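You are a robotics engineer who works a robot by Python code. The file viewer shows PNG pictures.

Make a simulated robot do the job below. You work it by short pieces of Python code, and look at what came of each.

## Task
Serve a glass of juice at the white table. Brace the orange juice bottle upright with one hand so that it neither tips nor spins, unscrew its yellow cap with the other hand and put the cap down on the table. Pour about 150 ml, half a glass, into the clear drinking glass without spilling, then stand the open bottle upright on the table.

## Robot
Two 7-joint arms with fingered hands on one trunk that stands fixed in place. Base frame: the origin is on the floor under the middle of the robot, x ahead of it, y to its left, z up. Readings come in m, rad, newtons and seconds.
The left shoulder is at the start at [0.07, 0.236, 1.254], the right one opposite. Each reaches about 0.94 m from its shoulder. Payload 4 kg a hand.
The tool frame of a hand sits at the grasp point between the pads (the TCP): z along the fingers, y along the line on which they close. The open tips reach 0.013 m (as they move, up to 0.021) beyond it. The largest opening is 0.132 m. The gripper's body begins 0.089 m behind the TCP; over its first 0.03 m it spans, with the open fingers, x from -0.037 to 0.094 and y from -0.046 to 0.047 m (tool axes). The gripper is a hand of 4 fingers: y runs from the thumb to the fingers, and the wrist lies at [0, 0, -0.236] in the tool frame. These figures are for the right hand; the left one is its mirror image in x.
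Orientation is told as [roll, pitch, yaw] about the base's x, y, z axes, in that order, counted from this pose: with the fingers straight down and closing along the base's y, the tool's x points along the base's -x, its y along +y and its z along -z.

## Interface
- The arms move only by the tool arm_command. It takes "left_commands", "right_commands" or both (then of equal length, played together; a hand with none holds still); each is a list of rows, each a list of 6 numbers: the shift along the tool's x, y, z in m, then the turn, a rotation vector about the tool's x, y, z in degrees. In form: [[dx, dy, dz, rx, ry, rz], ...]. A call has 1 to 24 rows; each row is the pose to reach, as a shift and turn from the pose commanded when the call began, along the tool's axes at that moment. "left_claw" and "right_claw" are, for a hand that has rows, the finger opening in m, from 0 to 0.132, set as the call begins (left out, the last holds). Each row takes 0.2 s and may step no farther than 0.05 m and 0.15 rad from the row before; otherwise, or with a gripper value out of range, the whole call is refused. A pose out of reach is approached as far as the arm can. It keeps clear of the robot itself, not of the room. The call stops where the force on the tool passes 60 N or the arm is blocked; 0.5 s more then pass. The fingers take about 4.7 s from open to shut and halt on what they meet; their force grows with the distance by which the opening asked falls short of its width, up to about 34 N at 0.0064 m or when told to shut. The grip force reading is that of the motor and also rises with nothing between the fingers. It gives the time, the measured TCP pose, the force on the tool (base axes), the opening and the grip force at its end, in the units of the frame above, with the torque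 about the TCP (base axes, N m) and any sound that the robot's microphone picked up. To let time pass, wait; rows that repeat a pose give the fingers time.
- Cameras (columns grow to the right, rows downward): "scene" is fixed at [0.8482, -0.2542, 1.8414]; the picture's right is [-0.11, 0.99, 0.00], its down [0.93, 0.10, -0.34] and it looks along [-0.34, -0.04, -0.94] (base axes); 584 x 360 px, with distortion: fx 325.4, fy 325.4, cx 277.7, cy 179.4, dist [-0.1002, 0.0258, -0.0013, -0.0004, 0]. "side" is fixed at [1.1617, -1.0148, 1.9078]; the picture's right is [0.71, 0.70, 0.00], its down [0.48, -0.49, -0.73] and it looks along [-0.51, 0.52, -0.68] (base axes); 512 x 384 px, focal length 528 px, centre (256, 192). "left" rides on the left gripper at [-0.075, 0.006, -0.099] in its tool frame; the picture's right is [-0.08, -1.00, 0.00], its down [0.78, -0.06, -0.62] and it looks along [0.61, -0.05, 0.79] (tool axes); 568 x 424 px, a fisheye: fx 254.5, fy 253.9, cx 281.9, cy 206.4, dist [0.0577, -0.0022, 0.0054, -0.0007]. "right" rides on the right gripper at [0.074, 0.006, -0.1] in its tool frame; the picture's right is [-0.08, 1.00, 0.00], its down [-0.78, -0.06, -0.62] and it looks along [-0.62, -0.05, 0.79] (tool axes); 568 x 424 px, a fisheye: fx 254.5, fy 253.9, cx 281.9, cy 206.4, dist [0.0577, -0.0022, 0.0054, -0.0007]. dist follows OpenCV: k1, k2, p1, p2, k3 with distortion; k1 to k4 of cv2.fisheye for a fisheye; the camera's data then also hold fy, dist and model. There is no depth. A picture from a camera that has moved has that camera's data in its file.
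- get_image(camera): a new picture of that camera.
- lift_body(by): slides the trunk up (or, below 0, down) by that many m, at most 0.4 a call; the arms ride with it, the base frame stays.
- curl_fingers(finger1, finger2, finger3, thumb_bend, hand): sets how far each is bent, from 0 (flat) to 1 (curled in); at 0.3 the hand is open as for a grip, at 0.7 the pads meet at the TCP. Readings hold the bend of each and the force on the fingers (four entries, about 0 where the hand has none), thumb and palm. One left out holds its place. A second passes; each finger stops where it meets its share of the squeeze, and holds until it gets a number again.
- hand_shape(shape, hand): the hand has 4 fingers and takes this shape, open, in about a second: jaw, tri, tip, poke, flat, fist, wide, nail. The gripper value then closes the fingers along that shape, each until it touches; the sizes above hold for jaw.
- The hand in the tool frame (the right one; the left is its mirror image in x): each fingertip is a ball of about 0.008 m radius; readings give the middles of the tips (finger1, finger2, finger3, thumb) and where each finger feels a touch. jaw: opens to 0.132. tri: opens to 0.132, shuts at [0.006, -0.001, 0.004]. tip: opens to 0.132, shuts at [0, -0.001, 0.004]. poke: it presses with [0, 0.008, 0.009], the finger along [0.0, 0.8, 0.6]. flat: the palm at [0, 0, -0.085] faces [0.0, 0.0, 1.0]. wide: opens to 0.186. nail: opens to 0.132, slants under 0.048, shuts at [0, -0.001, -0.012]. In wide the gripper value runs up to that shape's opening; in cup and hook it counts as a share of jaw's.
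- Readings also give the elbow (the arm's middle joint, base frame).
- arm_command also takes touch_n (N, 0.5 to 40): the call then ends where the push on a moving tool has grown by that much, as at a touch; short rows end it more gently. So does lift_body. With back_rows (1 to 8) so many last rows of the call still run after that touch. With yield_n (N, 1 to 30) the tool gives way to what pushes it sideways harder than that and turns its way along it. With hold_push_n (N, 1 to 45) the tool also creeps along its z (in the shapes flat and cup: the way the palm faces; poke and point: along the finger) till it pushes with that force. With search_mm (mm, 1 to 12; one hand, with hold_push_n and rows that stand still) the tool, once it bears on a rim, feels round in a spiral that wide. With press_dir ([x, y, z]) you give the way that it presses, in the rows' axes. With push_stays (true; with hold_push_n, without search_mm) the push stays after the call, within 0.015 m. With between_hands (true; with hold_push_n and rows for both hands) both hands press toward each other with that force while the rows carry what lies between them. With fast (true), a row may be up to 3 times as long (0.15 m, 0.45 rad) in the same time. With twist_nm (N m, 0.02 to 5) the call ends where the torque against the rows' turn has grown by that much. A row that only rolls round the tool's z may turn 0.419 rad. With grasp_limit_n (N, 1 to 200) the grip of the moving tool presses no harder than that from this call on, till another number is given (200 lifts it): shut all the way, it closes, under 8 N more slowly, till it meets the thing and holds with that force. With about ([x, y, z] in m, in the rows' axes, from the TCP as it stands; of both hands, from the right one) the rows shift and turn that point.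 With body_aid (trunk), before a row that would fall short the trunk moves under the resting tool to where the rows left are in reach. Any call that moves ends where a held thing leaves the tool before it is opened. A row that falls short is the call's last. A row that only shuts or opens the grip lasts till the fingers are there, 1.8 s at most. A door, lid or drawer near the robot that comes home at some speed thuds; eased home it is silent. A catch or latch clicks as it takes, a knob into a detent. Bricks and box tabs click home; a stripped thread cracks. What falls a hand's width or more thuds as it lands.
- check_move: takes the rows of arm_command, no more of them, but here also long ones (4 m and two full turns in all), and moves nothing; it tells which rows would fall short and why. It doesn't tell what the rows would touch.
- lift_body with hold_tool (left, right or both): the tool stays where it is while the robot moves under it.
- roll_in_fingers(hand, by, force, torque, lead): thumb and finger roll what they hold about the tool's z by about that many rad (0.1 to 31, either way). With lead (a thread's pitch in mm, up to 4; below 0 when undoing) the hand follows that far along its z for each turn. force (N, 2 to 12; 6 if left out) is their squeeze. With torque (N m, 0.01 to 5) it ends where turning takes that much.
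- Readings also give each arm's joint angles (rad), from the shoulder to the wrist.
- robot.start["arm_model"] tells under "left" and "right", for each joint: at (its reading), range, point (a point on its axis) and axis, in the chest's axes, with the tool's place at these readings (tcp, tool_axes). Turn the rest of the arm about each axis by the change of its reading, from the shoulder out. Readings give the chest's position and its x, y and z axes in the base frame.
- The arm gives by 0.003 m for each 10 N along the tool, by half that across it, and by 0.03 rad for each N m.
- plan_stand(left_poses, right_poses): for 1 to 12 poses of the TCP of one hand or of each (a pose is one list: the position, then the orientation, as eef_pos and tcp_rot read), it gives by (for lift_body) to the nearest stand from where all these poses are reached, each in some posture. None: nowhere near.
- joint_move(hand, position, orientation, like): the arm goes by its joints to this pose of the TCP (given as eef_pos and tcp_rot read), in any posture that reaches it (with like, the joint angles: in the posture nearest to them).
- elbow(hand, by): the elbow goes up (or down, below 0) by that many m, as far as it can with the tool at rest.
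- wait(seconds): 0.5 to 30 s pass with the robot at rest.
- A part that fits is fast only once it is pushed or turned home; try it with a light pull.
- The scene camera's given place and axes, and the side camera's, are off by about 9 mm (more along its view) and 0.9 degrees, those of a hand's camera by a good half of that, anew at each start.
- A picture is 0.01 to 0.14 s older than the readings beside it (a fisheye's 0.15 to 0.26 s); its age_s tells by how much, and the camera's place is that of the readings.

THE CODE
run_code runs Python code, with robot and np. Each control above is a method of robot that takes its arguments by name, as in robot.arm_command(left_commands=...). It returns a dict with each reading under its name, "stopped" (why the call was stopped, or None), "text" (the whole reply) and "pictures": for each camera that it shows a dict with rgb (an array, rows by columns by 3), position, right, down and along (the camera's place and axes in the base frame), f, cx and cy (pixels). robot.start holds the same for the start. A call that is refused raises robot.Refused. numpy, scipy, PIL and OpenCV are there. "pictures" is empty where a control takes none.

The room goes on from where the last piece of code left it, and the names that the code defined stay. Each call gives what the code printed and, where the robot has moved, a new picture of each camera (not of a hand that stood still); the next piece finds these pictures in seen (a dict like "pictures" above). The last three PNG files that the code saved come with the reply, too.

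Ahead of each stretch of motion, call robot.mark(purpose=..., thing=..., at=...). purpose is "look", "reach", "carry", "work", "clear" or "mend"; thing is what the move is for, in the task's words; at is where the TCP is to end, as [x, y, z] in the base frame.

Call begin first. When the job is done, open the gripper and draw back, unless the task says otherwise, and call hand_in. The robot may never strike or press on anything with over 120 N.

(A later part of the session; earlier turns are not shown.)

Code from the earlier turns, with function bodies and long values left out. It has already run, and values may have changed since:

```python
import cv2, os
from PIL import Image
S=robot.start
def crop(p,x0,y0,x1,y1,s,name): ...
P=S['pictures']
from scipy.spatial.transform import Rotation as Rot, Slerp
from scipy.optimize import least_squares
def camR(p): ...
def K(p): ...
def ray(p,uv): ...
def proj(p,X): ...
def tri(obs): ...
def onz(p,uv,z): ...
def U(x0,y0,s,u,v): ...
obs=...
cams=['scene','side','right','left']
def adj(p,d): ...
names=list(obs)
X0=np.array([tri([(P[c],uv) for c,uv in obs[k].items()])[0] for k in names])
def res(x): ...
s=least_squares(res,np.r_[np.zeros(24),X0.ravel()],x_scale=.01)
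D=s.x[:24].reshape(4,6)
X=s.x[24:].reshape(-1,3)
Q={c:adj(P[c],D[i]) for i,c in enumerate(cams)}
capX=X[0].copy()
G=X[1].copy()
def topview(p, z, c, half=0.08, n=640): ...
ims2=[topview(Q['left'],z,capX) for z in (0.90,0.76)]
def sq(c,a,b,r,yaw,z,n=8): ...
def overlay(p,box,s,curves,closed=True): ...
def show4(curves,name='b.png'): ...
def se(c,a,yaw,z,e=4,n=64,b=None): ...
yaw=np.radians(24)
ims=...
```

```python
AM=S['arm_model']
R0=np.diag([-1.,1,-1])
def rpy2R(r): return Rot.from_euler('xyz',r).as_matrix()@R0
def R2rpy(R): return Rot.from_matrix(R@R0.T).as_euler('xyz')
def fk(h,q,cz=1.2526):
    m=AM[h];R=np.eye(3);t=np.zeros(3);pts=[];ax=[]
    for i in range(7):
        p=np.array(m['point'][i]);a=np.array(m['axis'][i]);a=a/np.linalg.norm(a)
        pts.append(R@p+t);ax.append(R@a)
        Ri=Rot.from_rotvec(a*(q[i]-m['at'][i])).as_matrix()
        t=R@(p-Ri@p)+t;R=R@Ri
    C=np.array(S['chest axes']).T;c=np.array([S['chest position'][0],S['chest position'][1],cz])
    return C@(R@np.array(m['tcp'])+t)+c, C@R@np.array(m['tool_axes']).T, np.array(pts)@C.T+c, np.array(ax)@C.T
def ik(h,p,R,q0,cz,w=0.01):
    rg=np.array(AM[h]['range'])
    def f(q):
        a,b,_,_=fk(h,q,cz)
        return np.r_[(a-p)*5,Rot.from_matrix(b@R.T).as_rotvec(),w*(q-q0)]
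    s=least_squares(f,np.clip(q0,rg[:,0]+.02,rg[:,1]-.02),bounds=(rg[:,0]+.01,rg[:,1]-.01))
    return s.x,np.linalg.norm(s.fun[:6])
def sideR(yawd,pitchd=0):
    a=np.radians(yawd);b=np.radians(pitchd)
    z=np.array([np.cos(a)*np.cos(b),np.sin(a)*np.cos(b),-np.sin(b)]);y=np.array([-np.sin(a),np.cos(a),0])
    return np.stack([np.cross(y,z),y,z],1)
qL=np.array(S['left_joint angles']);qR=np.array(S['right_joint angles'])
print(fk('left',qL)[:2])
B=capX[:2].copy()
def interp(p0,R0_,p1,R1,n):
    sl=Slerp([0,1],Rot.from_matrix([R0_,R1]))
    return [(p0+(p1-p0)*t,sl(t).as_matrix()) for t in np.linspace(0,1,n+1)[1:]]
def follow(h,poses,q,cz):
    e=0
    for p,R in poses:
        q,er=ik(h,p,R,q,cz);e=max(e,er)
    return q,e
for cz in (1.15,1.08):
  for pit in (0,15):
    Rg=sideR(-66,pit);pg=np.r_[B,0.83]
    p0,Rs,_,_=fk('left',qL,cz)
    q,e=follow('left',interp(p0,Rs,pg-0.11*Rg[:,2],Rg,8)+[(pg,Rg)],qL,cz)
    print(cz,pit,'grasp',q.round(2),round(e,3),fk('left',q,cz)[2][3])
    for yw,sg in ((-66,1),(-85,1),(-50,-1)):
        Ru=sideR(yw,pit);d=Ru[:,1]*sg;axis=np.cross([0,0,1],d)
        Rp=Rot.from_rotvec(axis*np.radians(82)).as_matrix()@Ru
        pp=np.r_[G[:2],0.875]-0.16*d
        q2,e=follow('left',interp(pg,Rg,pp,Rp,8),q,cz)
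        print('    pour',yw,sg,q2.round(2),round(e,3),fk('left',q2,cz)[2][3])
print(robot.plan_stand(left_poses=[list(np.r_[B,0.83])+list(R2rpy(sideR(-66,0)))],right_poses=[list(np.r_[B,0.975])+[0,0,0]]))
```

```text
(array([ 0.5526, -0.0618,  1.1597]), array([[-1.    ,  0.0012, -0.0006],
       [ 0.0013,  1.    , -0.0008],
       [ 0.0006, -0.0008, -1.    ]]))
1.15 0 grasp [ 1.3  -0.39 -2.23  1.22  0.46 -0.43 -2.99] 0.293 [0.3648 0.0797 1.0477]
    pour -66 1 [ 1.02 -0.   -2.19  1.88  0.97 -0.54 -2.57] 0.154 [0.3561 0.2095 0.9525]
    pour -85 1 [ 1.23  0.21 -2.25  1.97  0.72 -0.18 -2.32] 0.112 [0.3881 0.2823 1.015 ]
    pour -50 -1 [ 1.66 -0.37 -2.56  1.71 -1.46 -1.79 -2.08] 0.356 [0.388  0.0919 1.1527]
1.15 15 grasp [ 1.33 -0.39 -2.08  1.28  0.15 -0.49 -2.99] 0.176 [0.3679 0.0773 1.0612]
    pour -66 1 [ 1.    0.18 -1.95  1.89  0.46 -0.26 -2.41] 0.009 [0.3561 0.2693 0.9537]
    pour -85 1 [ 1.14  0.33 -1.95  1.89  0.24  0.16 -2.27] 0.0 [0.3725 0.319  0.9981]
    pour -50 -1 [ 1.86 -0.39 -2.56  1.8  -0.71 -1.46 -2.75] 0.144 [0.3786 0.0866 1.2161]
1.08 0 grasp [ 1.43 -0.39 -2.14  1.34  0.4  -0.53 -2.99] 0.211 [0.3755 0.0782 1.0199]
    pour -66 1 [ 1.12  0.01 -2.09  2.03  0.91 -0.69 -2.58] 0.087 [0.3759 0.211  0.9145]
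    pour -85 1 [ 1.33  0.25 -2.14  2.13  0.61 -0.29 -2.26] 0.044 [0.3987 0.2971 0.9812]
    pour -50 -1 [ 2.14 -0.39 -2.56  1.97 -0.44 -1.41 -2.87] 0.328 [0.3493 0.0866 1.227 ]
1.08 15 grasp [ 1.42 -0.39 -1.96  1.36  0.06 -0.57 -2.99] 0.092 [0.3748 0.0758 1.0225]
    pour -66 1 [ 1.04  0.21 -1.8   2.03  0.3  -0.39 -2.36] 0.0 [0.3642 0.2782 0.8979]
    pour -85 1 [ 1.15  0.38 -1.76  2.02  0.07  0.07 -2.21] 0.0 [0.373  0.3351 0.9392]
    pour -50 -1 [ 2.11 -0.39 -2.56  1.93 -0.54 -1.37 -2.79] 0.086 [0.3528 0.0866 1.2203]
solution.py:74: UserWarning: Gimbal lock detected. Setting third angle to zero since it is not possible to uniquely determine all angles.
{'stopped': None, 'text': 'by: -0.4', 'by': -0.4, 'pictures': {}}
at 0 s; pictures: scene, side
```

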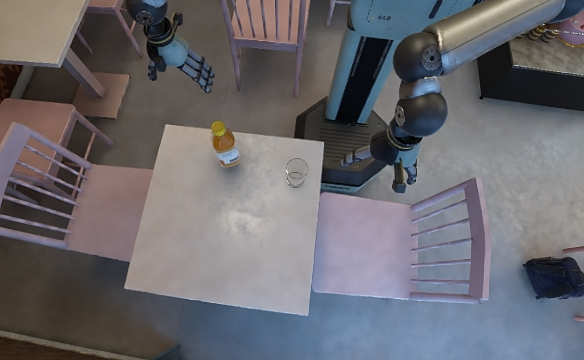

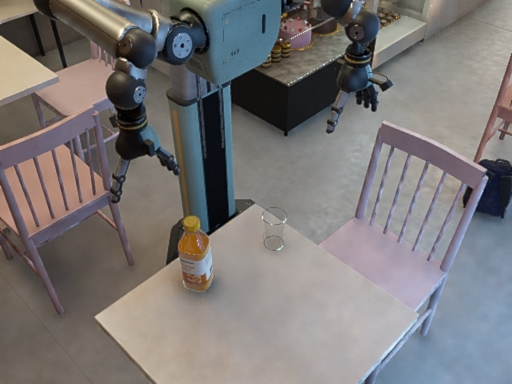

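```python
import time,warnings
warnings.filterwarnings('ignore')
_M={h:dict(p=np.array(AM[h]['point']),a=np.array(AM[h]['axis'])/np.linalg.norm(AM[h]['axis'],axis=1,keepdims=True),at=np.array(AM[h]['at']),rg=np.array(AM[h]['range']),tcp=np.array(AM[h]['tcp']),T=np.array(AM[h]['tool_axes']).T) for h in ('left','right')}
def skew(a): return np.array([[0,-a[2],a[1]],[a[2],0,-a[0]],[-a[1],a[0],0]])
for h in _M:
    _M[h]['K']=[skew(a) for a in _M[h]['a']];_M[h]['K2']=[k@k for k in _M[h]['K']]
_C=np.array(S['chest axes']).T
def fk(h,q,cz=1.2526):
    m=_M[h];R=_C.copy();t=np.array([S['chest position'][0],S['chest position'][1],cz]);pts=np.zeros((7,3));ax=np.zeros((7,3))
    for i in range(7):
        p=m['p'][i];pts[i]=R@p+t;ax[i]=R@m['a'][i];d=q[i]-m['at'][i]
        Ri=np.eye(3)+np.sin(d)*m['K'][i]+(1-np.cos(d))*m['K2'][i]
        t=R@(p-Ri@p)+t;R=R@Ri
    return R@m['tcp']+t,R@m['T'],pts,ax
def rv(R): return cv2.Rodrigues(R)[0].ravel()
def ik(h,p,R,q0,cz,it=60,center=0.0):
    rg=_M[h]['rg'];q=np.clip(q0,rg[:,0]+.02,rg[:,1]-.02)
    for k in range(it):
        a,b,pts,ax=fk(h,q,cz)
        e=np.r_[(p-a)*3,rv(R@b.T)]
        if np.linalg.norm(e)<1e-4 and (center==0 or k>it-10): break
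        J=np.vstack([np.cross(ax,a-pts).T*3,ax.T])
        free=np.ones(7)
        for _ in range(3):
            Jf=J*free;Ji=Jf.T@np.linalg.inv(Jf@Jf.T+1e-3*np.eye(6));dq=Ji@e
            if center and k<it-10:
                g=np.exp(-(q-rg[:,0])/.2)-np.exp(-(rg[:,1]-q)/.2)
                dq=dq+center*((np.eye(7)-Ji@Jf)@(g*free))
            bad=((q+dq<rg[:,0]+.02)&(q<rg[:,0]+.021))|((q+dq>rg[:,1]-.02)&(q>rg[:,1]-.021))
            if not bad.any(): break
            free[bad]=0
        n=np.abs(dq).max()
        if n>.4: dq*=.4/n
        q=np.clip(q+dq,rg[:,0]+.02,rg[:,1]-.02)
    a,b,_,_=fk(h,q,cz)
    return q,np.linalg.norm(np.r_[(p-a)*3,rv(R@b.T)])
def margin(h,q): rg=_M[h]['rg'];return min((q-rg[:,0]).min(),(rg[:,1]-q).min())
rng=np.random.default_rng(0)
def allik(h,p,R,cz,n=25):
    rg=_M[h]['rg'];out=[]
    for i in range(n):
        q,e=ik(h,p,R,rng.uniform(rg[:,0],rg[:,1]),cz,it=70,center=.4)
        if e<3e-3 and all(np.abs(q-o).max()>.8 for o in out): out.append(q)
    return out
t0=time.time()
for cz in (1.1,1.0,0.9):
  for pit in (0,15,30):
    Rg=sideR(-66,pit);pg=np.r_[B,0.835]
    print(cz,pit)
    for q in allik('left',pg,Rg,cz): print('   ',q.round(2),round(margin('left',q),2),fk('left',q,cz)[2][3])
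print(time.time()-t0)
```

```text
1.1 0
    [ 0.66 -0.36 -1.54  1.16  0.31 -0.2   2.19] 0.04 [0.2622 0.0832 0.8521]
1.1 15
    [ 0.79 -0.36 -1.49  1.27  0.05 -0.54  2.36] 0.04 [0.2949 0.0823 0.8819]
1.1 30
1.0 0
    [ 0.86 -0.35 -1.53  1.36  0.26 -0.45  2.34] 0.05 [0.3109 0.0868 0.7964]
1.0 15
    [ 0.98 -0.38 -1.4   1.4  -0.14 -0.7   2.57] 0.02 [0.3312 0.0772 0.8317]
1.0 30
0.9 0
    [ 1.08 -0.37 -1.44  1.47  0.12 -0.62  2.53] 0.03 [0.3475 0.0807 0.7561]
0.9 15
0.9 30
3.2057721614837646
at 0 s; pictures: none, as the robot has not moved
```

```python
print(tri([(Q['scene'],np.array([477.,178])),(Q['side'],np.array([384.,122]))]))
print(tri([(Q['scene'],np.array([487.,299])),(Q['side'],np.array([486.,171]))]))
print(tri([(Q['scene'],np.array([13.,123])),(Q['right'],np.array([5.,160]))]))
print(tri([(Q['scene'],np.array([300.,47])),(Q['side'],np.array([107.,197]))]))
FL=np.diag([-1.,-1,1])
for pit in (0,10,15,20):
  for z in (0.845,0.86):
    Rg=sideR(-66,pit)@FL
    print(pit,z,robot.plan_stand(left_poses=[list(np.r_[B,z])+list(R2rpy(Rg))],right_poses=[list(np.r_[B,0.975])+[0,0,0]])['text'])
def follow(h,poses,q,cz,center=.3,verbose=False):
    e=0;mg=9
    for p,R in poses:
        q,er=ik(h,p,R,q,cz,it=25,center=center);e=max(e,er);mg=min(mg,margin(h,q))
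        if verbose: print(p,q.round(2),round(er,3),fk(h,q,cz)[2][3])
    return q,e,mg
for cz in (1.15,1.1,1.05):
  for pit in (10,15):
    Rg=sideR(-66,pit)@FL;pg=np.r_[B,0.848]
    p0,Rs,_,_=fk('left',qL,cz)
    q,e,mg=follow('left',interp(p0,Rs,pg-0.11*Rg[:,2],Rg,12)+[(pg,Rg)],qL,cz)
    print(cz,pit,'grasp',q.round(2),round(e,3),round(mg,2),fk('left',q,cz)[2][3])
    for yw,sg in ((-66,1),(-85,1),(-50,-1)):
        Ru=sideR(yw,pit);d=Ru[:,1]*sg;axis=np.cross([0,0,1],d)
        Rp=Rot.from_rotvec(axis*np.radians(82)).as_matrix()@Ru@FL
        pp=np.r_[G[:2],0.875]-0.145*d
        q2,e,mg=follow('left',interp(pg,Rg,pp,Rp,8),q,cz)
        print('    pour',yw,sg,q2.round(2),round(e,3),round(mg,2),fk('left',q2,cz)[2][3])
```

```text
(array([0.4419, 0.3438, 0.8728]), [array([-0. , -0.1]), array([0.1, 0. ])])
(array([0.8124, 0.3481, 0.8707]), [array([-0.5, -0.9]), array([0.9, 0. ])])
(array([ 0.4103, -1.2716,  0.8418]), [array([1.4, 1.5]), array([-2.5,  0.1])])
(array([-0.4614, -0.2803,  0.3541]), [array([0. , 0.3]), array([-0.3, -0.2])])
0 0.845 by: -0.4
0 0.86 by: -0.3
10 0.845 by: -0.3
10 0.86 by: -0.3
15 0.845 by: -0.3
15 0.86 by: -0.3
20 0.845 by: -0.3
20 0.86 by: -0.2
1.15 10 grasp [ 0.76 -0.36 -1.62  1.16  0.22 -0.37 -0.78] 0.0 0.04 [0.2852 0.0831 0.9219]
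    pour -66 1 [ 0.42  0.23 -1.35  1.92 -0.   -0.25  0.32] 0.0 0.13 [0.2178 0.2835 0.8381]
    pour -85 1 [ 0.57  0.36 -1.26  1.9  -0.37  0.08  0.52] 0.0 0.16 [0.2591 0.329  0.8726]
    pour -50 -1 [ 0.93  0.39 -1.76  1.78  0.74 -0.5  -2.2 ] 0.0 0.15 [0.3339 0.3376 0.9465]
1.15 15 grasp [ 0.84 -0.37 -1.63  1.19  0.12 -0.47 -0.67] 0.0 0.03 [0.3011 0.0814 0.9392]
    pour -66 1 [ 0.48  0.24 -1.33  1.9  -0.11 -0.19  0.41] 0.0 0.13 [0.2366 0.2878 0.8484]
    pour -85 1 [ 0.63  0.34 -1.26  1.84 -0.45  0.16  0.56] 0.0 0.15 [0.2765 0.3238 0.8835]
    pour -50 -1 [ 0.95  0.33 -1.82  1.77  0.87 -0.62 -2.25] 0.0 0.14 [0.3411 0.3188 0.9474]
1.1 10 grasp [ 0.88 -0.35 -1.62  1.27  0.18 -0.49 -0.67] 0.0 0.05 [0.3127 0.0866 0.8986]
    pour -66 1 [ 0.52  0.22 -1.37  2.02 -0.   -0.37  0.41] 0.0 0.13 [0.2466 0.2815 0.8031]
    pour -85 1 [ 0.65  0.37 -1.25  2.   -0.37  0.    0.64] 0.0 0.16 [0.2809 0.3315 0.8397]
    pour -50 -1 [ 1.08  0.4  -1.81  1.88  0.73 -0.63 -2.13] 0.0 0.16 [0.3581 0.3438 0.9363]
1.1 15 grasp [ 0.97 -0.36 -1.62  1.29  0.05 -0.57 -0.53] 0.0 0.04 [0.3281 0.0834 0.9215]
    pour -66 1 [ 0.58  0.24 -1.35  1.99 -0.11 -0.3   0.52] 0.0 0.13 [0.2654 0.2871 0.8161]
    pour -85 1 [ 0.71  0.35 -1.26  1.95 -0.44  0.1   0.68] 0.0 0.15 [0.2976 0.3276 0.8527]
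    pour -50 -1 [ 1.13  0.34 -1.9   1.87  0.88 -0.76 -2.18] 0.0 0.14 [0.3706 0.3213 0.9456]
1.05 10 grasp [ 1.03 -0.35 -1.62  1.36  0.11 -0.59 -0.52] 0.0 0.05 [0.3394 0.0869 0.8857]
    pour -66 1 [ 0.64  0.21 -1.38  2.1  -0.01 -0.49  0.53] 0.0 0.13 [0.2819 0.2762 0.7763]
    pour -85 1 [ 0.76  0.37 -1.25  2.08 -0.37 -0.07  0.78] 0.0 0.16 [0.3074 0.3315 0.8135]
    pour -50 -1 [ 1.26  0.41 -1.88  1.97  0.7  -0.75 -2.01] 0.0 0.16 [0.3814 0.3467 0.9395]
1.05 15 grasp [ 1.13 -0.36 -1.61  1.36 -0.05 -0.64 -0.35] 0.0 0.04 [0.3525 0.0823 0.9145]
    pour -66 1 [ 0.71  0.23 -1.36  2.07 -0.12 -0.4   0.65] 0.0 0.12 [0.3002 0.2836 0.7928]
    pour -85 1 [ 0.82  0.36 -1.26  2.03 -0.42  0.04  0.82] 0.0 0.14 [0.3229 0.3293 0.8292]
    pour -50 -1 [ 1.36  0.32 -2.01  1.96  0.87 -0.91 -2.02] 0.0 0.14 [0.3982 0.3179 0.966 ]
at 0 s; pictures: scene, side
```

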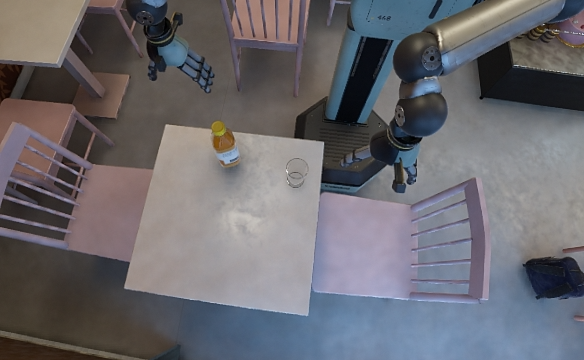

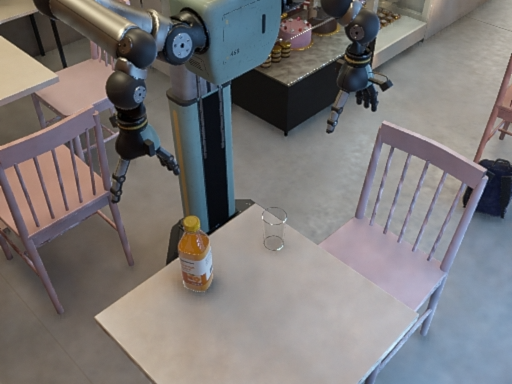

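```python
last=S
def pose(h,r=None):
    r=r or last
    return np.array(r[h+'_eef_pos']),rpy2R(r[h+'_tcp_rot'])
def rows(base,poses):
    p0,Rb=base
    return [[float(v) for v in np.r_[Rb.T@(p-p0),np.degrees(Rot.from_matrix(Rb.T@R).as_rotvec())]] for p,R in poses]
for dz in (0.1,0.15,0.2,0.25,0.3):
  for pit in (12,20):
    up=np.array([0,0,dz])
    Rg=sideR(-66,pit)@FL;pg=np.r_[B,0.848]+up
    Ru=sideR(-75,pit);d=Ru[:,1];axis=np.cross([0,0,1],d)
    Rp=Rot.from_rotvec(axis*np.radians(85)).as_matrix()@Ru@FL
    pp=np.r_[G[:2],0.875]-0.145*d+up
    r=robot.check_move(left_commands=rows(pose('left'),[(pg-0.11*Rg[:,2],Rg),(pg,Rg),(pg+0.015*Rg[:,2],Rg),(pg+[0,0,.04],Rg),(pp,Rp)]))
    print(dz,pit,r['text'])
  r=robot.check_move(right_commands=rows(pose('right'),[(np.r_[B,1.05+dz],R0),(np.r_[B,0.975+dz],R0),(np.r_[0.48,-0.65,0.76+dz],R0)]))
  print('  R',r['text'])
```

```text
0.1 12 left hand would fall short: row 2, 3, 4 (row 2: the arm would meet the robot's body; short by 0.025 m and 0.0 rad; another posture of the arm reaches the last pose; with body_aid the robot looks for a place from which the rows are in reach)
left fingertips at the last pose, as now bent (base frame): [[0.301, -0.283, 1.047], [0.324, -0.282, 1.049], [0.347, -0.281, 1.051], [0.337, -0.278, 0.9]]
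0.1 20 left hand would fall short: row 2, 3, 4 (row 2: the arm would meet the robot's body; short by 0.017 m and 0.0 rad; another posture of the arm reaches the last pose; with body_aid the robot looks for a place from which the rows are in reach)
left fingertips at the last pose, as now bent (base frame): [[0.3, -0.28, 1.047], [0.323, -0.282, 1.049], [0.346, -0.284, 1.051], [0.336, -0.278, 0.9]]
  R every row is in reach
right fingertips at the last pose, as now bent (base frame): [[0.457, -0.576, 0.856], [0.48, -0.576, 0.856], [0.503, -0.576, 0.856], [0.48, -0.725, 0.857]]
0.15 12 left hand would fall short: row 2, 3 (row 2: the arm would meet the robot's body; short by 0.011 m and 0.0 rad; another posture of the arm reaches the last pose; with body_aid the robot looks for a place from which the rows are in reach)
left fingertips at the last pose, as now bent (base frame): [[0.301, -0.283, 1.097], [0.324, -0.282, 1.099], [0.347, -0.281, 1.101], [0.337, -0.278, 0.95]]
0.15 20 left hand would fall short: row 2, 3 (row 2: the arm would meet the robot's body; short by 0.005 m and 0.0 rad; another posture of the arm reaches the last pose; with body_aid the robot looks for a place from which the rows are in reach)
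left fingertips at the last pose, as now bent (base frame): [[0.3, -0.28, 1.097], [0.323, -0.282, 1.099], [0.346, -0.284, 1.101], [0.336, -0.278, 0.95]]
  R every row is in reach
right fingertips at the last pose, as now bent (base frame): [[0.457, -0.576, 0.906], [0.48, -0.576, 0.906], [0.503, -0.576, 0.906], [0.48, -0.725, 0.907]]
0.2 12 left hand would fall short: row 3 (row 3: the arm would meet the robot's body; short by 0.012 m and 0.0 rad; another posture of the arm reaches the last pose; with body_aid the robot looks for a place from which the rows are in reach)
left fingertips at the last pose, as now bent (base frame): [[0.301, -0.283, 1.147], [0.324, -0.282, 1.149], [0.347, -0.281, 1.151], [0.337, -0.278, 1.0]]
0.2 20 left hand would fall short: row 3 (row 3: the arm would meet the robot's body; short by 0.012 m and 0.0 rad; another posture of the arm reaches the last pose; with body_aid the robot looks for a place from which the rows are in reach)
left fingertips at the last pose, as now bent (base frame): [[0.3, -0.28, 1.147], [0.323, -0.282, 1.149], [0.346, -0.284, 1.151], [0.336, -0.278, 1.0]]
  R every row is in reach
right fingertips at the last pose, as now bent (base frame): [[0.457, -0.576, 0.956], [0.48, -0.576, 0.956], [0.503, -0.576, 0.956], [0.48, -0.725, 0.957]]
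0.25 12 every row is in reach
left fingertips at the last pose, as now bent (base frame): [[0.301, -0.283, 1.197], [0.324, -0.282, 1.199], [0.347, -0.281, 1.201], [0.337, -0.278, 1.05]]
0.25 20 left hand would fall short: row 3 (row 3: joint 2 at its end (1 is at the shoulder); short by 0.011 m and 0.0 rad; another posture of the arm reaches the last pose; with body_aid the robot looks for a place from which the rows are in reach)
left fingertips at the last pose, as now bent (base frame): [[0.3, -0.28, 1.197], [0.323, -0.282, 1.199], [0.346, -0.284, 1.201], [0.336, -0.278, 1.05]]
  R right hand would fall short: row 1 (row 1: joint 2, 5 at its end (1 is at the shoulder); short by 0.031 m and 0.0 rad; another posture of the arm reaches the last pose; with body_aid the robot looks for a place from which the rows are in reach)
right fingertips at the last pose, as now bent (base frame): [[0.457, -0.576, 1.006], [0.48, -0.576, 1.006], [0.503, -0.576, 1.006], [0.48, -0.725, 1.007]]
0.3 12 every row is in reach
left fingertips at the last pose, as now bent (base frame): [[0.301, -0.283, 1.247], [0.324, -0.282, 1.249], [0.347, -0.281, 1.251], [0.337, -0.278, 1.1]]
0.3 20 left hand would fall short: row 3, 4 (row 3: joint 2 at its end (1 is at the shoulder); short by 0.016 m and 0.0 rad; another posture of the arm reaches the last pose; with body_aid the robot looks for a place from which the rows are in reach)
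left fingertips at the last pose, as now bent (base frame): [[0.3, -0.28, 1.247], [0.323, -0.282, 1.249], [0.346, -0.284, 1.251], [0.336, -0.278, 1.1]]
  R right hand would fall short: row 1, 2 (row 1: joint 2, 5 at its end (1 is at the shoulder); short by 0.083 m and 0.0 rad; another posture of the arm reaches the last pose; with body_aid the robot looks for a place from which the rows are in reach)
right fingertips at the last pose, as now bent (base frame): [[0.457, -0.576, 1.056], [0.48, -0.576, 1.056], [0.503, -0.576, 1.056], [0.479, -0.725, 1.057]]
at 0 s; pictures: scene, side
```

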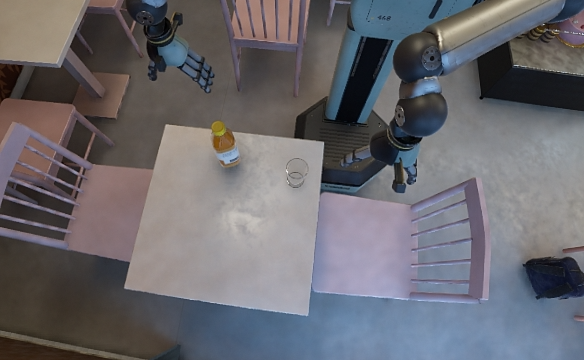

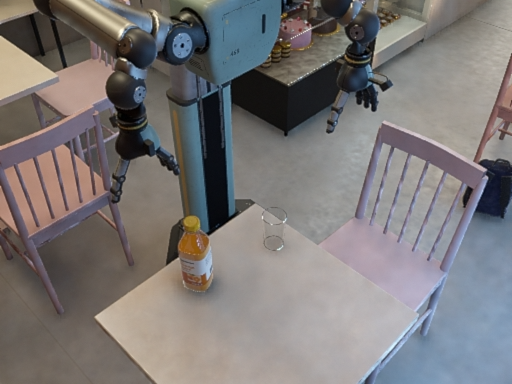

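```python
def topR(yd): return Rot.from_euler('z',yd,degrees=True).as_matrix()@R0
q=qR.copy()
for cz in np.linspace(1.2526,1.0326,6):
    q,e=ik('right',np.r_[B,1.02],R0,q,cz,it=40,center=.2);print(round(cz,2),q.round(2),round(e,3),fk('right',q,cz)[2][3])
q,e=ik('right',np.r_[B,.985],R0,q,cz,it=40,center=.2);print(q.round(2),e,fk('right',q,cz)[2][3])
for q in allik('right',np.r_[B,.985],R0,cz,40): print('   ',q.round(2),round(margin('right',q),2),fk('right',q,cz)[2][3])
PIT=14
Rg=sideR(-66,PIT)@FL;cg=np.r_[B,0.84];pg=cg-0.012*Rg[:,2]
for dz in (0.19,0.21,0.23):
    up=np.array([0,0,dz])
    r=robot.check_move(left_commands=rows(pose('left'),[(pg+up+s*Rg[:,2],Rg) for s in (-.18,-.1,0,.01,.02,.03)]));print(dz,r['text'].split('\n')[0])
    r=robot.check_move(right_commands=rows(pose('right'),[(np.r_[B,z+dz],R0) for z in (.985,1.0,1.02,1.03,1.04,1.05)]));print(dz,r['text'].split('\n')[0])
    for sg in (1,-1):
        r=robot.check_move(right_commands=rows(pose('right'),[(np.r_[B,.985+dz],topR(sg*a)) for a in (0,60,110,120,130,140,150,160,170,179)]));print(dz,sg,r['text'].split('\n')[0])
```

```text
1.25 [-0.23  2.19 -0.03  1.98 -1.05  0.43  0.59] 0.0 [ 0.1463 -0.5191  1.4414]
1.21 [-0.15  2.25 -0.03  1.96 -1.09  0.53  0.57] 0.0 [ 0.1341 -0.5062  1.4195]
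1.16 [-0.1   2.31 -0.02  1.93 -1.14  0.63  0.53] 0.0 [ 0.124  -0.4921  1.3952]
1.12 [-0.06  2.38  0.    1.87 -1.19  0.74  0.48] 0.0 [ 0.117  -0.4755  1.3698]
1.08 [-0.05  2.45  0.02  1.8  -1.25  0.84  0.4 ] 0.0 [ 0.1136 -0.456   1.3438]
1.03 [-0.05  2.54  0.02  1.7  -1.32  0.94  0.3 ] 0.0 [ 0.115  -0.4324  1.3174]
[-0.05  2.47  0.02  1.78 -1.27  0.86  0.38] 6.757119359606936e-07 [ 0.1135 -0.4515  1.3034]
    [-0.05  2.47  0.02  1.78 -1.27  0.86  0.38] 0.1 [ 0.1135 -0.4515  1.3035]
    [ 2.63 -0.13  2.01  1.82  1.    0.95  1.4 ] 0.27 [ 0.2516 -0.2187  1.3301]
0.19 left hand would fall short: row 5, 6 (row 5: the arm would meet the robot's body; short by 0.008 m and 0.0 rad; no clear posture reaches the last pose from here; it does with the tool turned by [-0.017, 0.052, -0.262] rad about the base axes; with body_aid the robot looks for a place from which the rows are in reach)
0.19 every row is in reach
0.19 1 every row is in reach
0.19 -1 right hand would fall short: row 8, 9, 10 (row 8: joint 5, 7 at its end (1 is at the shoulder); short by 0.001 m and 0.157 rad; another posture of the arm reaches the last pose; with body_aid the robot looks for a place from which the rows are in reach)
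0.21 left hand would fall short: row 6 (row 6: the arm would meet the robot's body; short by 0.01 m and 0.0 rad; no clear posture reaches the last pose from here; it does with the tool turned by [-0.017, 0.052, -0.262] rad about the base axes; with body_aid the robot looks for a place from which the rows are in reach)
0.21 every row is in reach
0.21 1 every row is in reach
0.21 -1 right hand would fall short: row 8, 9, 10 (row 8: joint 5, 7 at its end (1 is at the shoulder); short by 0.001 m and 0.122 rad; another posture of the arm reaches the last pose; with body_aid the robot looks for a place from which the rows are in reach)
0.23 left hand would fall short: row 6 (row 6: the arm would meet the robot's body; short by 0.008 m and 0.0 rad; no clear posture reaches the last pose from here; it does with the tool turned by [-0.017, 0.052, -0.262] rad about the base axes; with body_aid the robot looks for a place from which the rows are in reach)
0.23 right hand would fall short: row 6 (row 6: joint 2, 5 at its end (1 is at the shoulder); short by 0.007 m and 0.0 rad; another posture of the arm reaches the last pose; with body_aid the robot looks for a place from which the rows are in reach)
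0.23 1 every row is in reach
0.23 -1 right hand would fall short: row 8, 9, 10 (row 8: joint 5, 7 at its end (1 is at the shoulder); short by 0.001 m and 0.087 rad; another posture of the arm reaches the last pose; with body_aid the robot looks for a place from which the rows are in reach)
at 0 s; pictures: scene, side
```

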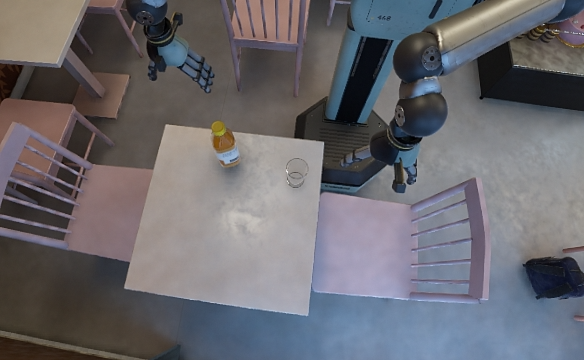

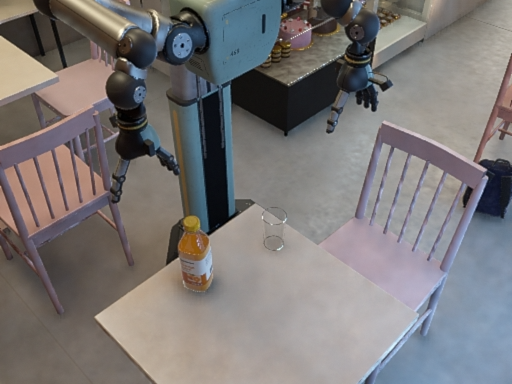

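```python
cmd={h:pose(h,S) for h in ('left','right')}
def ease(n,a=0.2):
    t=np.linspace(0,1,n+1)[1:];v=1/(1-a)
    return np.where(t<a,v*t*t/(2*a),np.where(t>1-a,1-v*(1-t)**2/(2*a),v*(t-a/2)))
def line(a,b,n,acc=0.2):
    sl=Slerp([0,1],Rot.from_matrix([a[1],b[1]]))
    return [(a[0]+(b[0]-a[0])*t,sl(min(t,1)).as_matrix()) for t in ease(n,acc)]
def rep(r,hs=('left','right'),full=False):
    print('t',r['t'],'stopped',r['stopped'],'chest',r['chest position'])
    for h in hs:
        p,R=pose(h,r)
        print(h,p,'err',(p-cmd[h][0])*1000,np.degrees(rv(R@cmd[h][1].T)).round(2),'F',r[h+'_ft_force'],'T',r[h+'_ft_torque'],'w',r[h+'_grip_width'],'g',r[h+'_gripper_force'])
        print('   q',r[h+'_joint angles'],'elbow',r[h+'_elbow'])
        if full: print('   ff',r[h+'_finger forces'],'tips',r[h+'_fingertips'],'bend',r[h+'_bend'])
    ex={k:v for k,v in r.items() if k not in S}
    if ex: print(ex)
def go(L=None,R=None,check=True,quiet=False,full=False,**kw):
    global last
    a={}
    if L: a['left_commands']=rows(cmd['left'],L)
    if R: a['right_commands']=rows(cmd['right'],R)
    if check:
        c=robot.check_move(**a)['text']
        if 'fall short' in c:
            print('NOT MOVED:',c);return None
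    r=robot.arm_command(**a,**kw);last=r
    for h,ps in (('left',L),('right',R)):
        if ps: cmd[h]=ps[-1] if not r['stopped'] else pose(h,r)
    if not quiet: rep(r,full=full)
    return r
DZ=0.21
pl=pg-0.17*Rg[:,2]+[0,0,DZ]
robot.mark(purpose='reach',thing='orange juice bottle',at=[float(v) for v in pg])
r=go(L=line(cmd['left'],(pl,Rg),21),R=line(cmd['right'],(np.r_[B,1.03],topR(-125)),21),left_claw=0.115,right_claw=0.075)
```

```text
t 5.5 stopped None chest [0.0038, -0.003, 1.2518]
left [ 0.3429 -0.3239  1.0948] err [-0.2818 -0.2922  0.7702] [ 0.22 -0.15 -0.07] F [-0.6, -0.2, 0.2] T [-0.02, 0.0, 0.0] w 0.1138 g 0.2
   q [1.124, 0.038, -1.6, 2.115, -0.037, -0.984, -0.368] elbow [0.3852, 0.2178, 1.1028]
right [ 0.4132 -0.4861  1.0314] err [-1.809  -1.1657  1.4   ] [-0.21  0.   -0.02] F [-0.1, 0.1, -0.4] T [0.0, 0.01, 0.03] w 0.0749 g 0.1
   q [-0.201, 2.082, 0.086, 1.974, -1.234, 0.394, 2.728] elbow [0.135, -0.5389, 1.4135]
{"left joints allow a turn about the tool's z of": [2.618, -1.745], "right joints allow a turn about the tool's z of": [0.175, -5.934]}
at 5 s; pictures: scene, right, left, side
```

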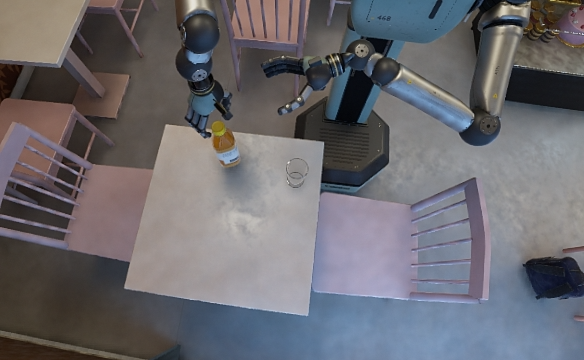

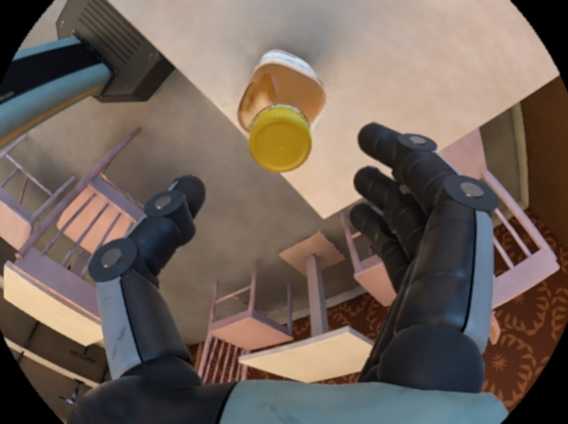

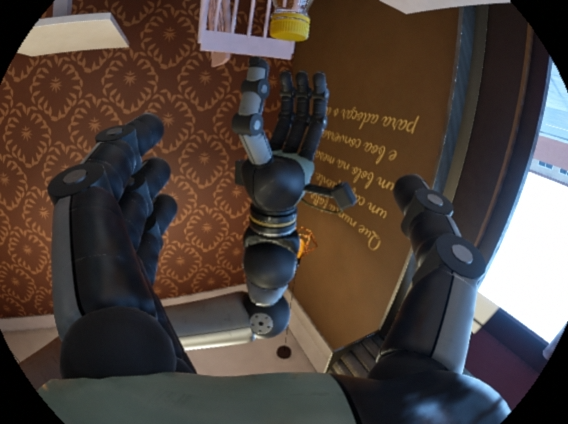

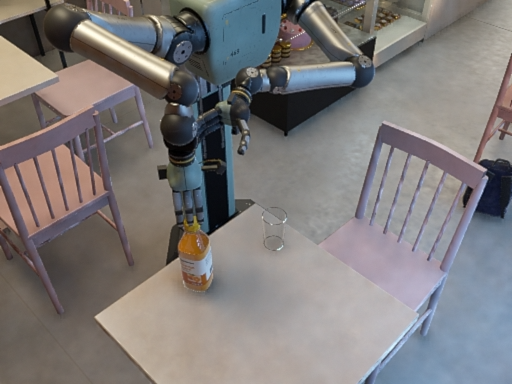

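```python
P1=dict(seen);r1=last
crop(P1['right'],220,35,345,185,6,'a.png')
crop(P1['left'],220,0,345,125,8,'b.png')
crop(P1['scene'],400,100,520,230,6,'c.png')
print(last['right_fingertips'],last['left_fingertips'])
```

```text
[[0.0228, 0.0444, 0.0043], [-0.0003, 0.0452, 0.005], [-0.0229, 0.0454, 0.005], [-0.0003, -0.0465, 0.0041]] [[-0.0233, 0.0654, 0.0047], [-0.0012, 0.0649, 0.0049], [0.0228, 0.0653, 0.0049], [0.0001, -0.0675, 0.0033]]
at 5 s; pictures: a.png, b.png, c.png
```

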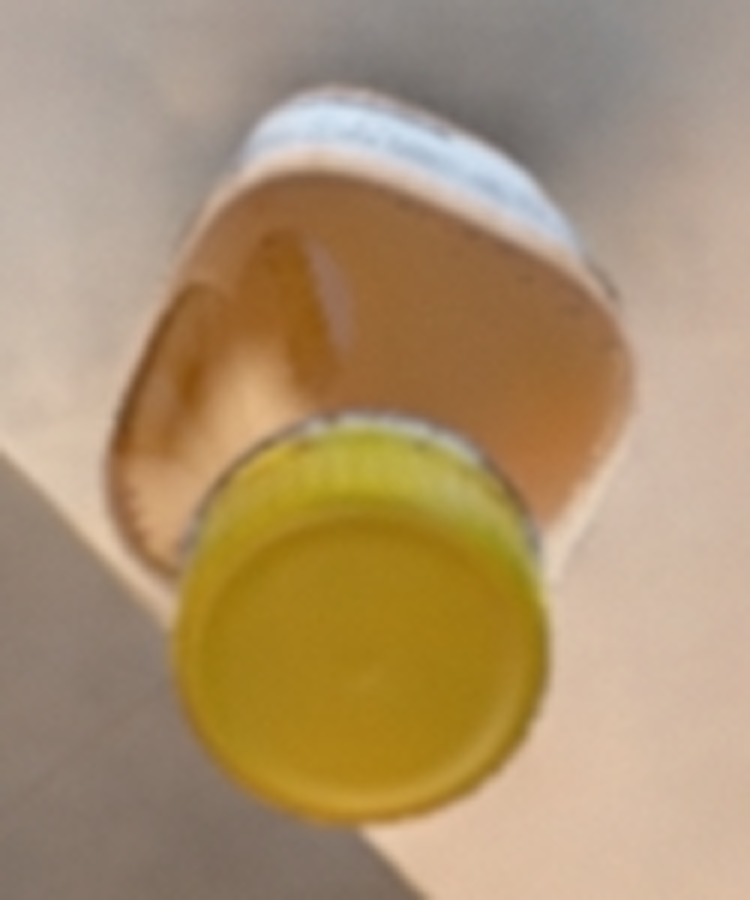

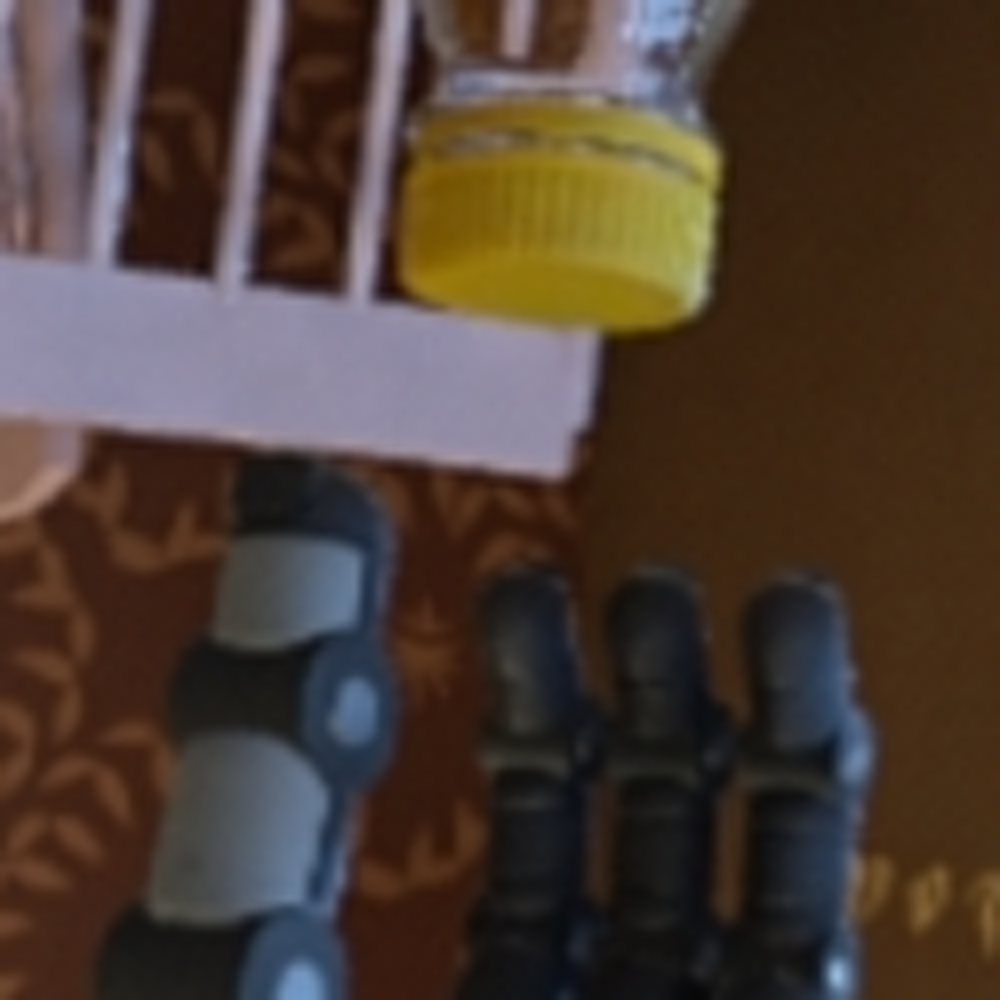

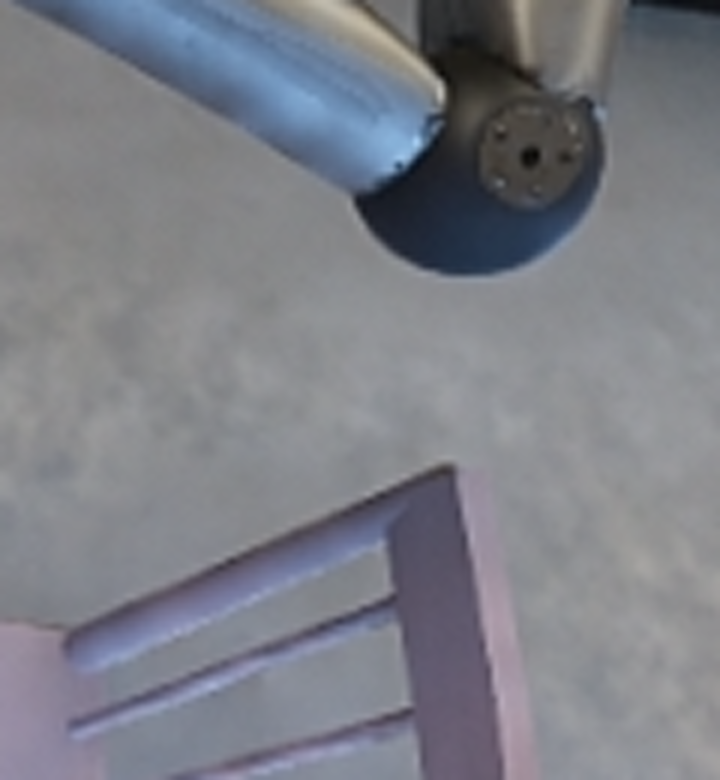

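```python
def adjc(p,d):
    q=dict(p);Rc=camR(p);R=Rc@Rot.from_rotvec(d[3:]).as_matrix()
    q['position']=p['position']+Rc@d[:3];q['right'],q['down'],q['along']=R.T;return q
OB=[(k,c,P[c],uv) for k in names for c,uv in obs[k].items()]
OB+=[('cap','right',P1['right'],U(220,35,6,359,667)),('cap','left',P1['left'],U(220,0,8,552,287))]
FIX=[]
def bundle():
    global DC,XX
    def res(x):
        D=x[:24].reshape(4,6);X=x[24:].reshape(-1,3);r=[]
        for k,c,p,uv in OB: r+=list((proj(adjc(p,D[cams.index(c)]),X[names.index(k)])-uv)/(0.5 if c in('scene','side') else 0.9))
        for Xf,c,p,uv,sg in FIX: r+=list((proj(adjc(p,D[cams.index(c)]),Xf)-uv)/sg)
        for i,c in enumerate(cams):
            s=1 if i<2 else .55
            r+=list(D[i,:3]/(np.array([.005,.005,.009])*s))+list(D[i,3:]/(np.radians(.55)*s))
        r+=list((X[3:7,2]-X[3:7,2].mean())/.0005)
        r+=list((X[1,:2]-X[2,:2])/.0005)
        return np.array(r)
    s=least_squares(res,np.r_[np.zeros(24),X0.ravel()],x_scale=.01)
    DC=dict(zip(cams,s.x[:24].reshape(4,6)));XX=dict(zip(names,s.x[24:].reshape(-1,3)))
    print(s.cost,DC,XX,sep='\n');print(np.sqrt(np.diag(np.linalg.inv(s.jac.T@s.jac)))[24:33])
bundle()
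def cal(c,p): return adjc(p,DC[c])
def ball(p,X,rad):
    d=X-p['position'];d/=np.linalg.norm(d);a=np.cross(d,[.3,.5,.8]);a/=np.linalg.norm(a);b=np.cross(d,a)
    t=np.linspace(0,2*np.pi,30)[:,None];return X+rad*(np.cos(t)*a+np.sin(t)*b)
for h,nm,box in (('right','a.png',(150,30,430,260)),('left','b.png',(100,0,450,240))):
    p=cal(h,P1[h]);t,R=pose(h)
    cs=[ball(p,t+R@np.array(f),.008 if i<3 else .0095) for i,f in enumerate(last[h+'_fingertips'])]
    c=XX['cap'];cs+=[se(c,.0195,0,c[2],2),se(c,.02,0,c[2]-.016,2),se(c,.036,yaw,.9,4.5),se(c,.037,yaw,.872,4.5)]
    Image.fromarray(overlay(p,box,4,cs)).save(nm)
```

```text
11.094089111940262
{'scene': array([-0.0012,  0.0043,  0.0177, -0.0188, -0.0015, -0.0045]), 'side': array([-0.0016, -0.0018, -0.0089,  0.0014,  0.0015,  0.0036]), 'right': array([ 0.0023,  0.0018,  0.0046, -0.0047, -0.0005, -0.0041]), 'left': array([-0.0012,  0.0016,  0.005 , -0.0017, -0.004 ,  0.0007])}
{'cap': array([ 0.4152, -0.4834,  0.9809]), 'rim': array([ 0.471 , -0.2377,  0.8603]), 'gb': array([ 0.4709, -0.2377,  0.7471]), 'c1': array([ 0.3097, -0.1479,  0.741 ]), 'c2': array([ 0.3069, -0.7489,  0.7409]), 'c3': array([ 0.91  , -0.1501,  0.7409]), 'c4': array([ 0.9048, -0.7505,  0.7409])}
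[0.0007 0.0007 0.0019 0.0015 0.0014 0.0031 0.0015 0.0014 0.0035]
at 5 s; pictures: a.png, b.png
```

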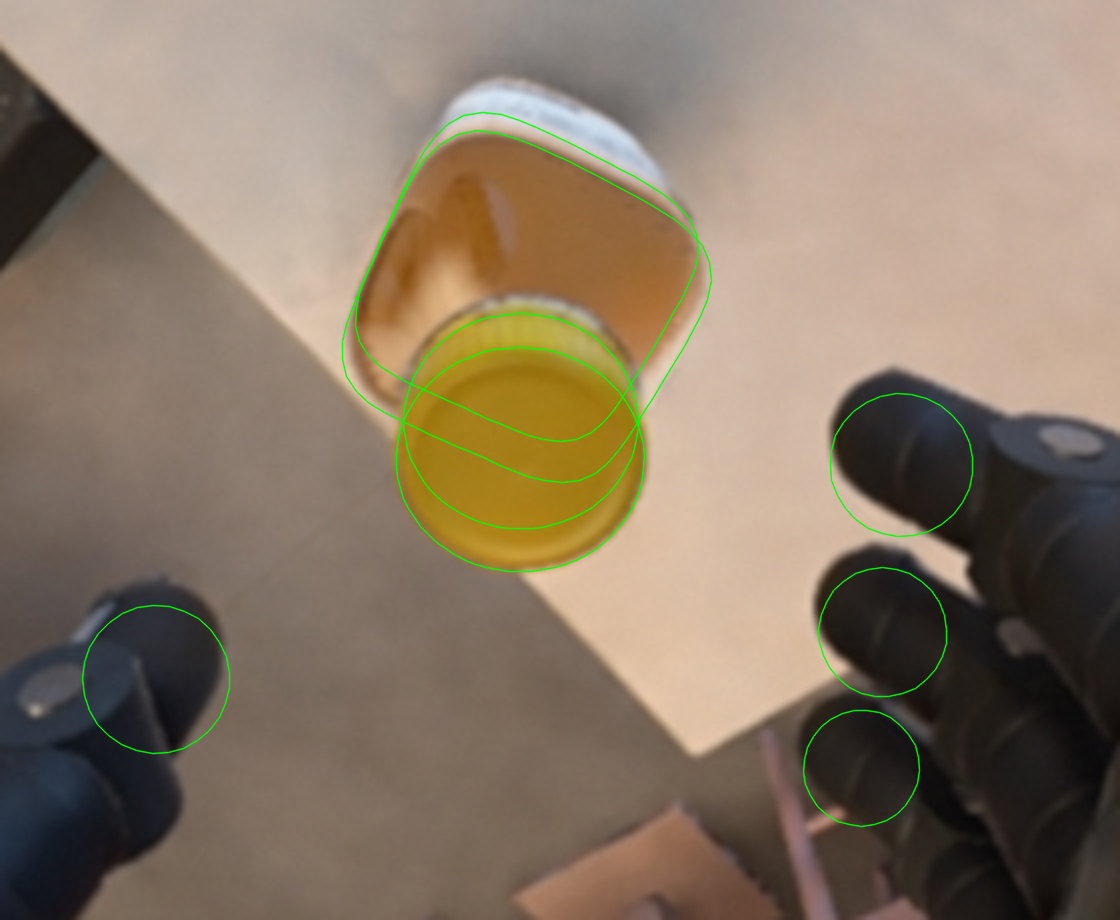

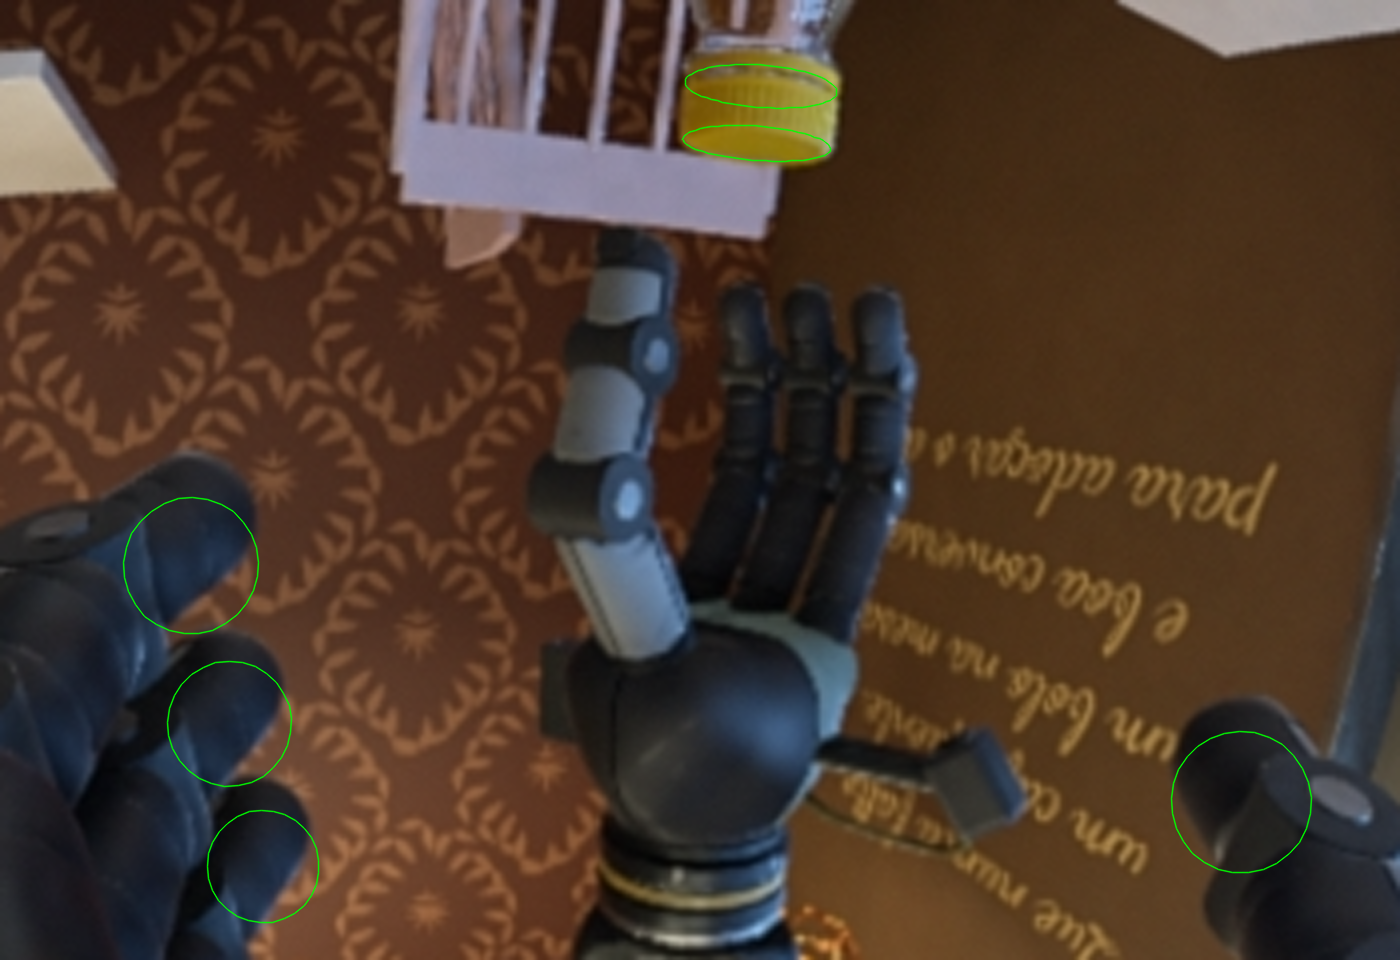

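```python
for h,box,uvs in (('right',(150,30),[(900,440),(876,610),(855,748),(153,650)]),('left',(100,0),[(191,518),(223,692),(254,834),(1241,764)])):
    t,R=pose(h)
    for f,uv in zip(last[h+'_fingertips'],uvs): FIX.append((t+R@np.array(f),h,P1[h],U(*box,4,*uv),2.0))
bundle()
robot.mark(purpose='reach',thing='orange juice bottle',at=[float(v) for v in pg])
r=robot.lift_body(by=-DZ,hold_tool='right');last=r
cmd['left']=(cmd['left'][0]-[0,0,DZ],cmd['left'][1])
rep(r)
```

```text
16.94029511424265
{'scene': array([-0.0018,  0.0036,  0.0182, -0.017 , -0.0015, -0.0069]), 'side': array([-0.0013, -0.0025, -0.0058,  0.003 ,  0.0003,  0.0019]), 'right': array([ 0.0024,  0.0048,  0.0036, -0.0025,  0.0012, -0.0064]), 'left': array([-0.0015,  0.0061,  0.0059, -0.001 ,  0.0007, -0.0028])}
{'cap': array([ 0.4152, -0.4838,  0.9851]), 'rim': array([ 0.4695, -0.2385,  0.8644]), 'gb': array([ 0.4694, -0.2385,  0.7518]), 'c1': array([ 0.3088, -0.1496,  0.7461]), 'c2': array([ 0.3079, -0.748 ,  0.746 ]), 'c3': array([ 0.9067, -0.1506,  0.746 ]), 'c4': array([ 0.9026, -0.7477,  0.746 ])}
[0.0005 0.0006 0.0011 0.0014 0.0013 0.0025 0.0014 0.0013 0.0028]
t 9.1 stopped None chest [0.0025, -0.0028, 1.043]
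left [ 0.3422 -0.3228  0.8848] err [-0.9818  0.8078  0.7702] [ 0.32 -0.1   0.05] F [0.6, -0.7, 0.4] T [0.0, 0.01, -0.01] w 0.1138 g 0.1
   q [1.126, 0.037, -1.602, 2.112, -0.035, -0.984, -0.367] elbow [0.3823, 0.2168, 0.8942]
right [ 0.4138 -0.4859  1.0313] err [-1.209  -0.9657  1.3   ] [-0.11 -0.06 -0.02] F [-0.5, 0.0, 0.1] T [-0.01, 0.0, 0.03] w 0.0749 g 0.0
   q [-0.049, 2.457, 0.126, 1.689, -1.47, 0.878, 2.433] elbow [0.1139, -0.4519, 1.315]
at 9 s; pictures: scene, left, side
```

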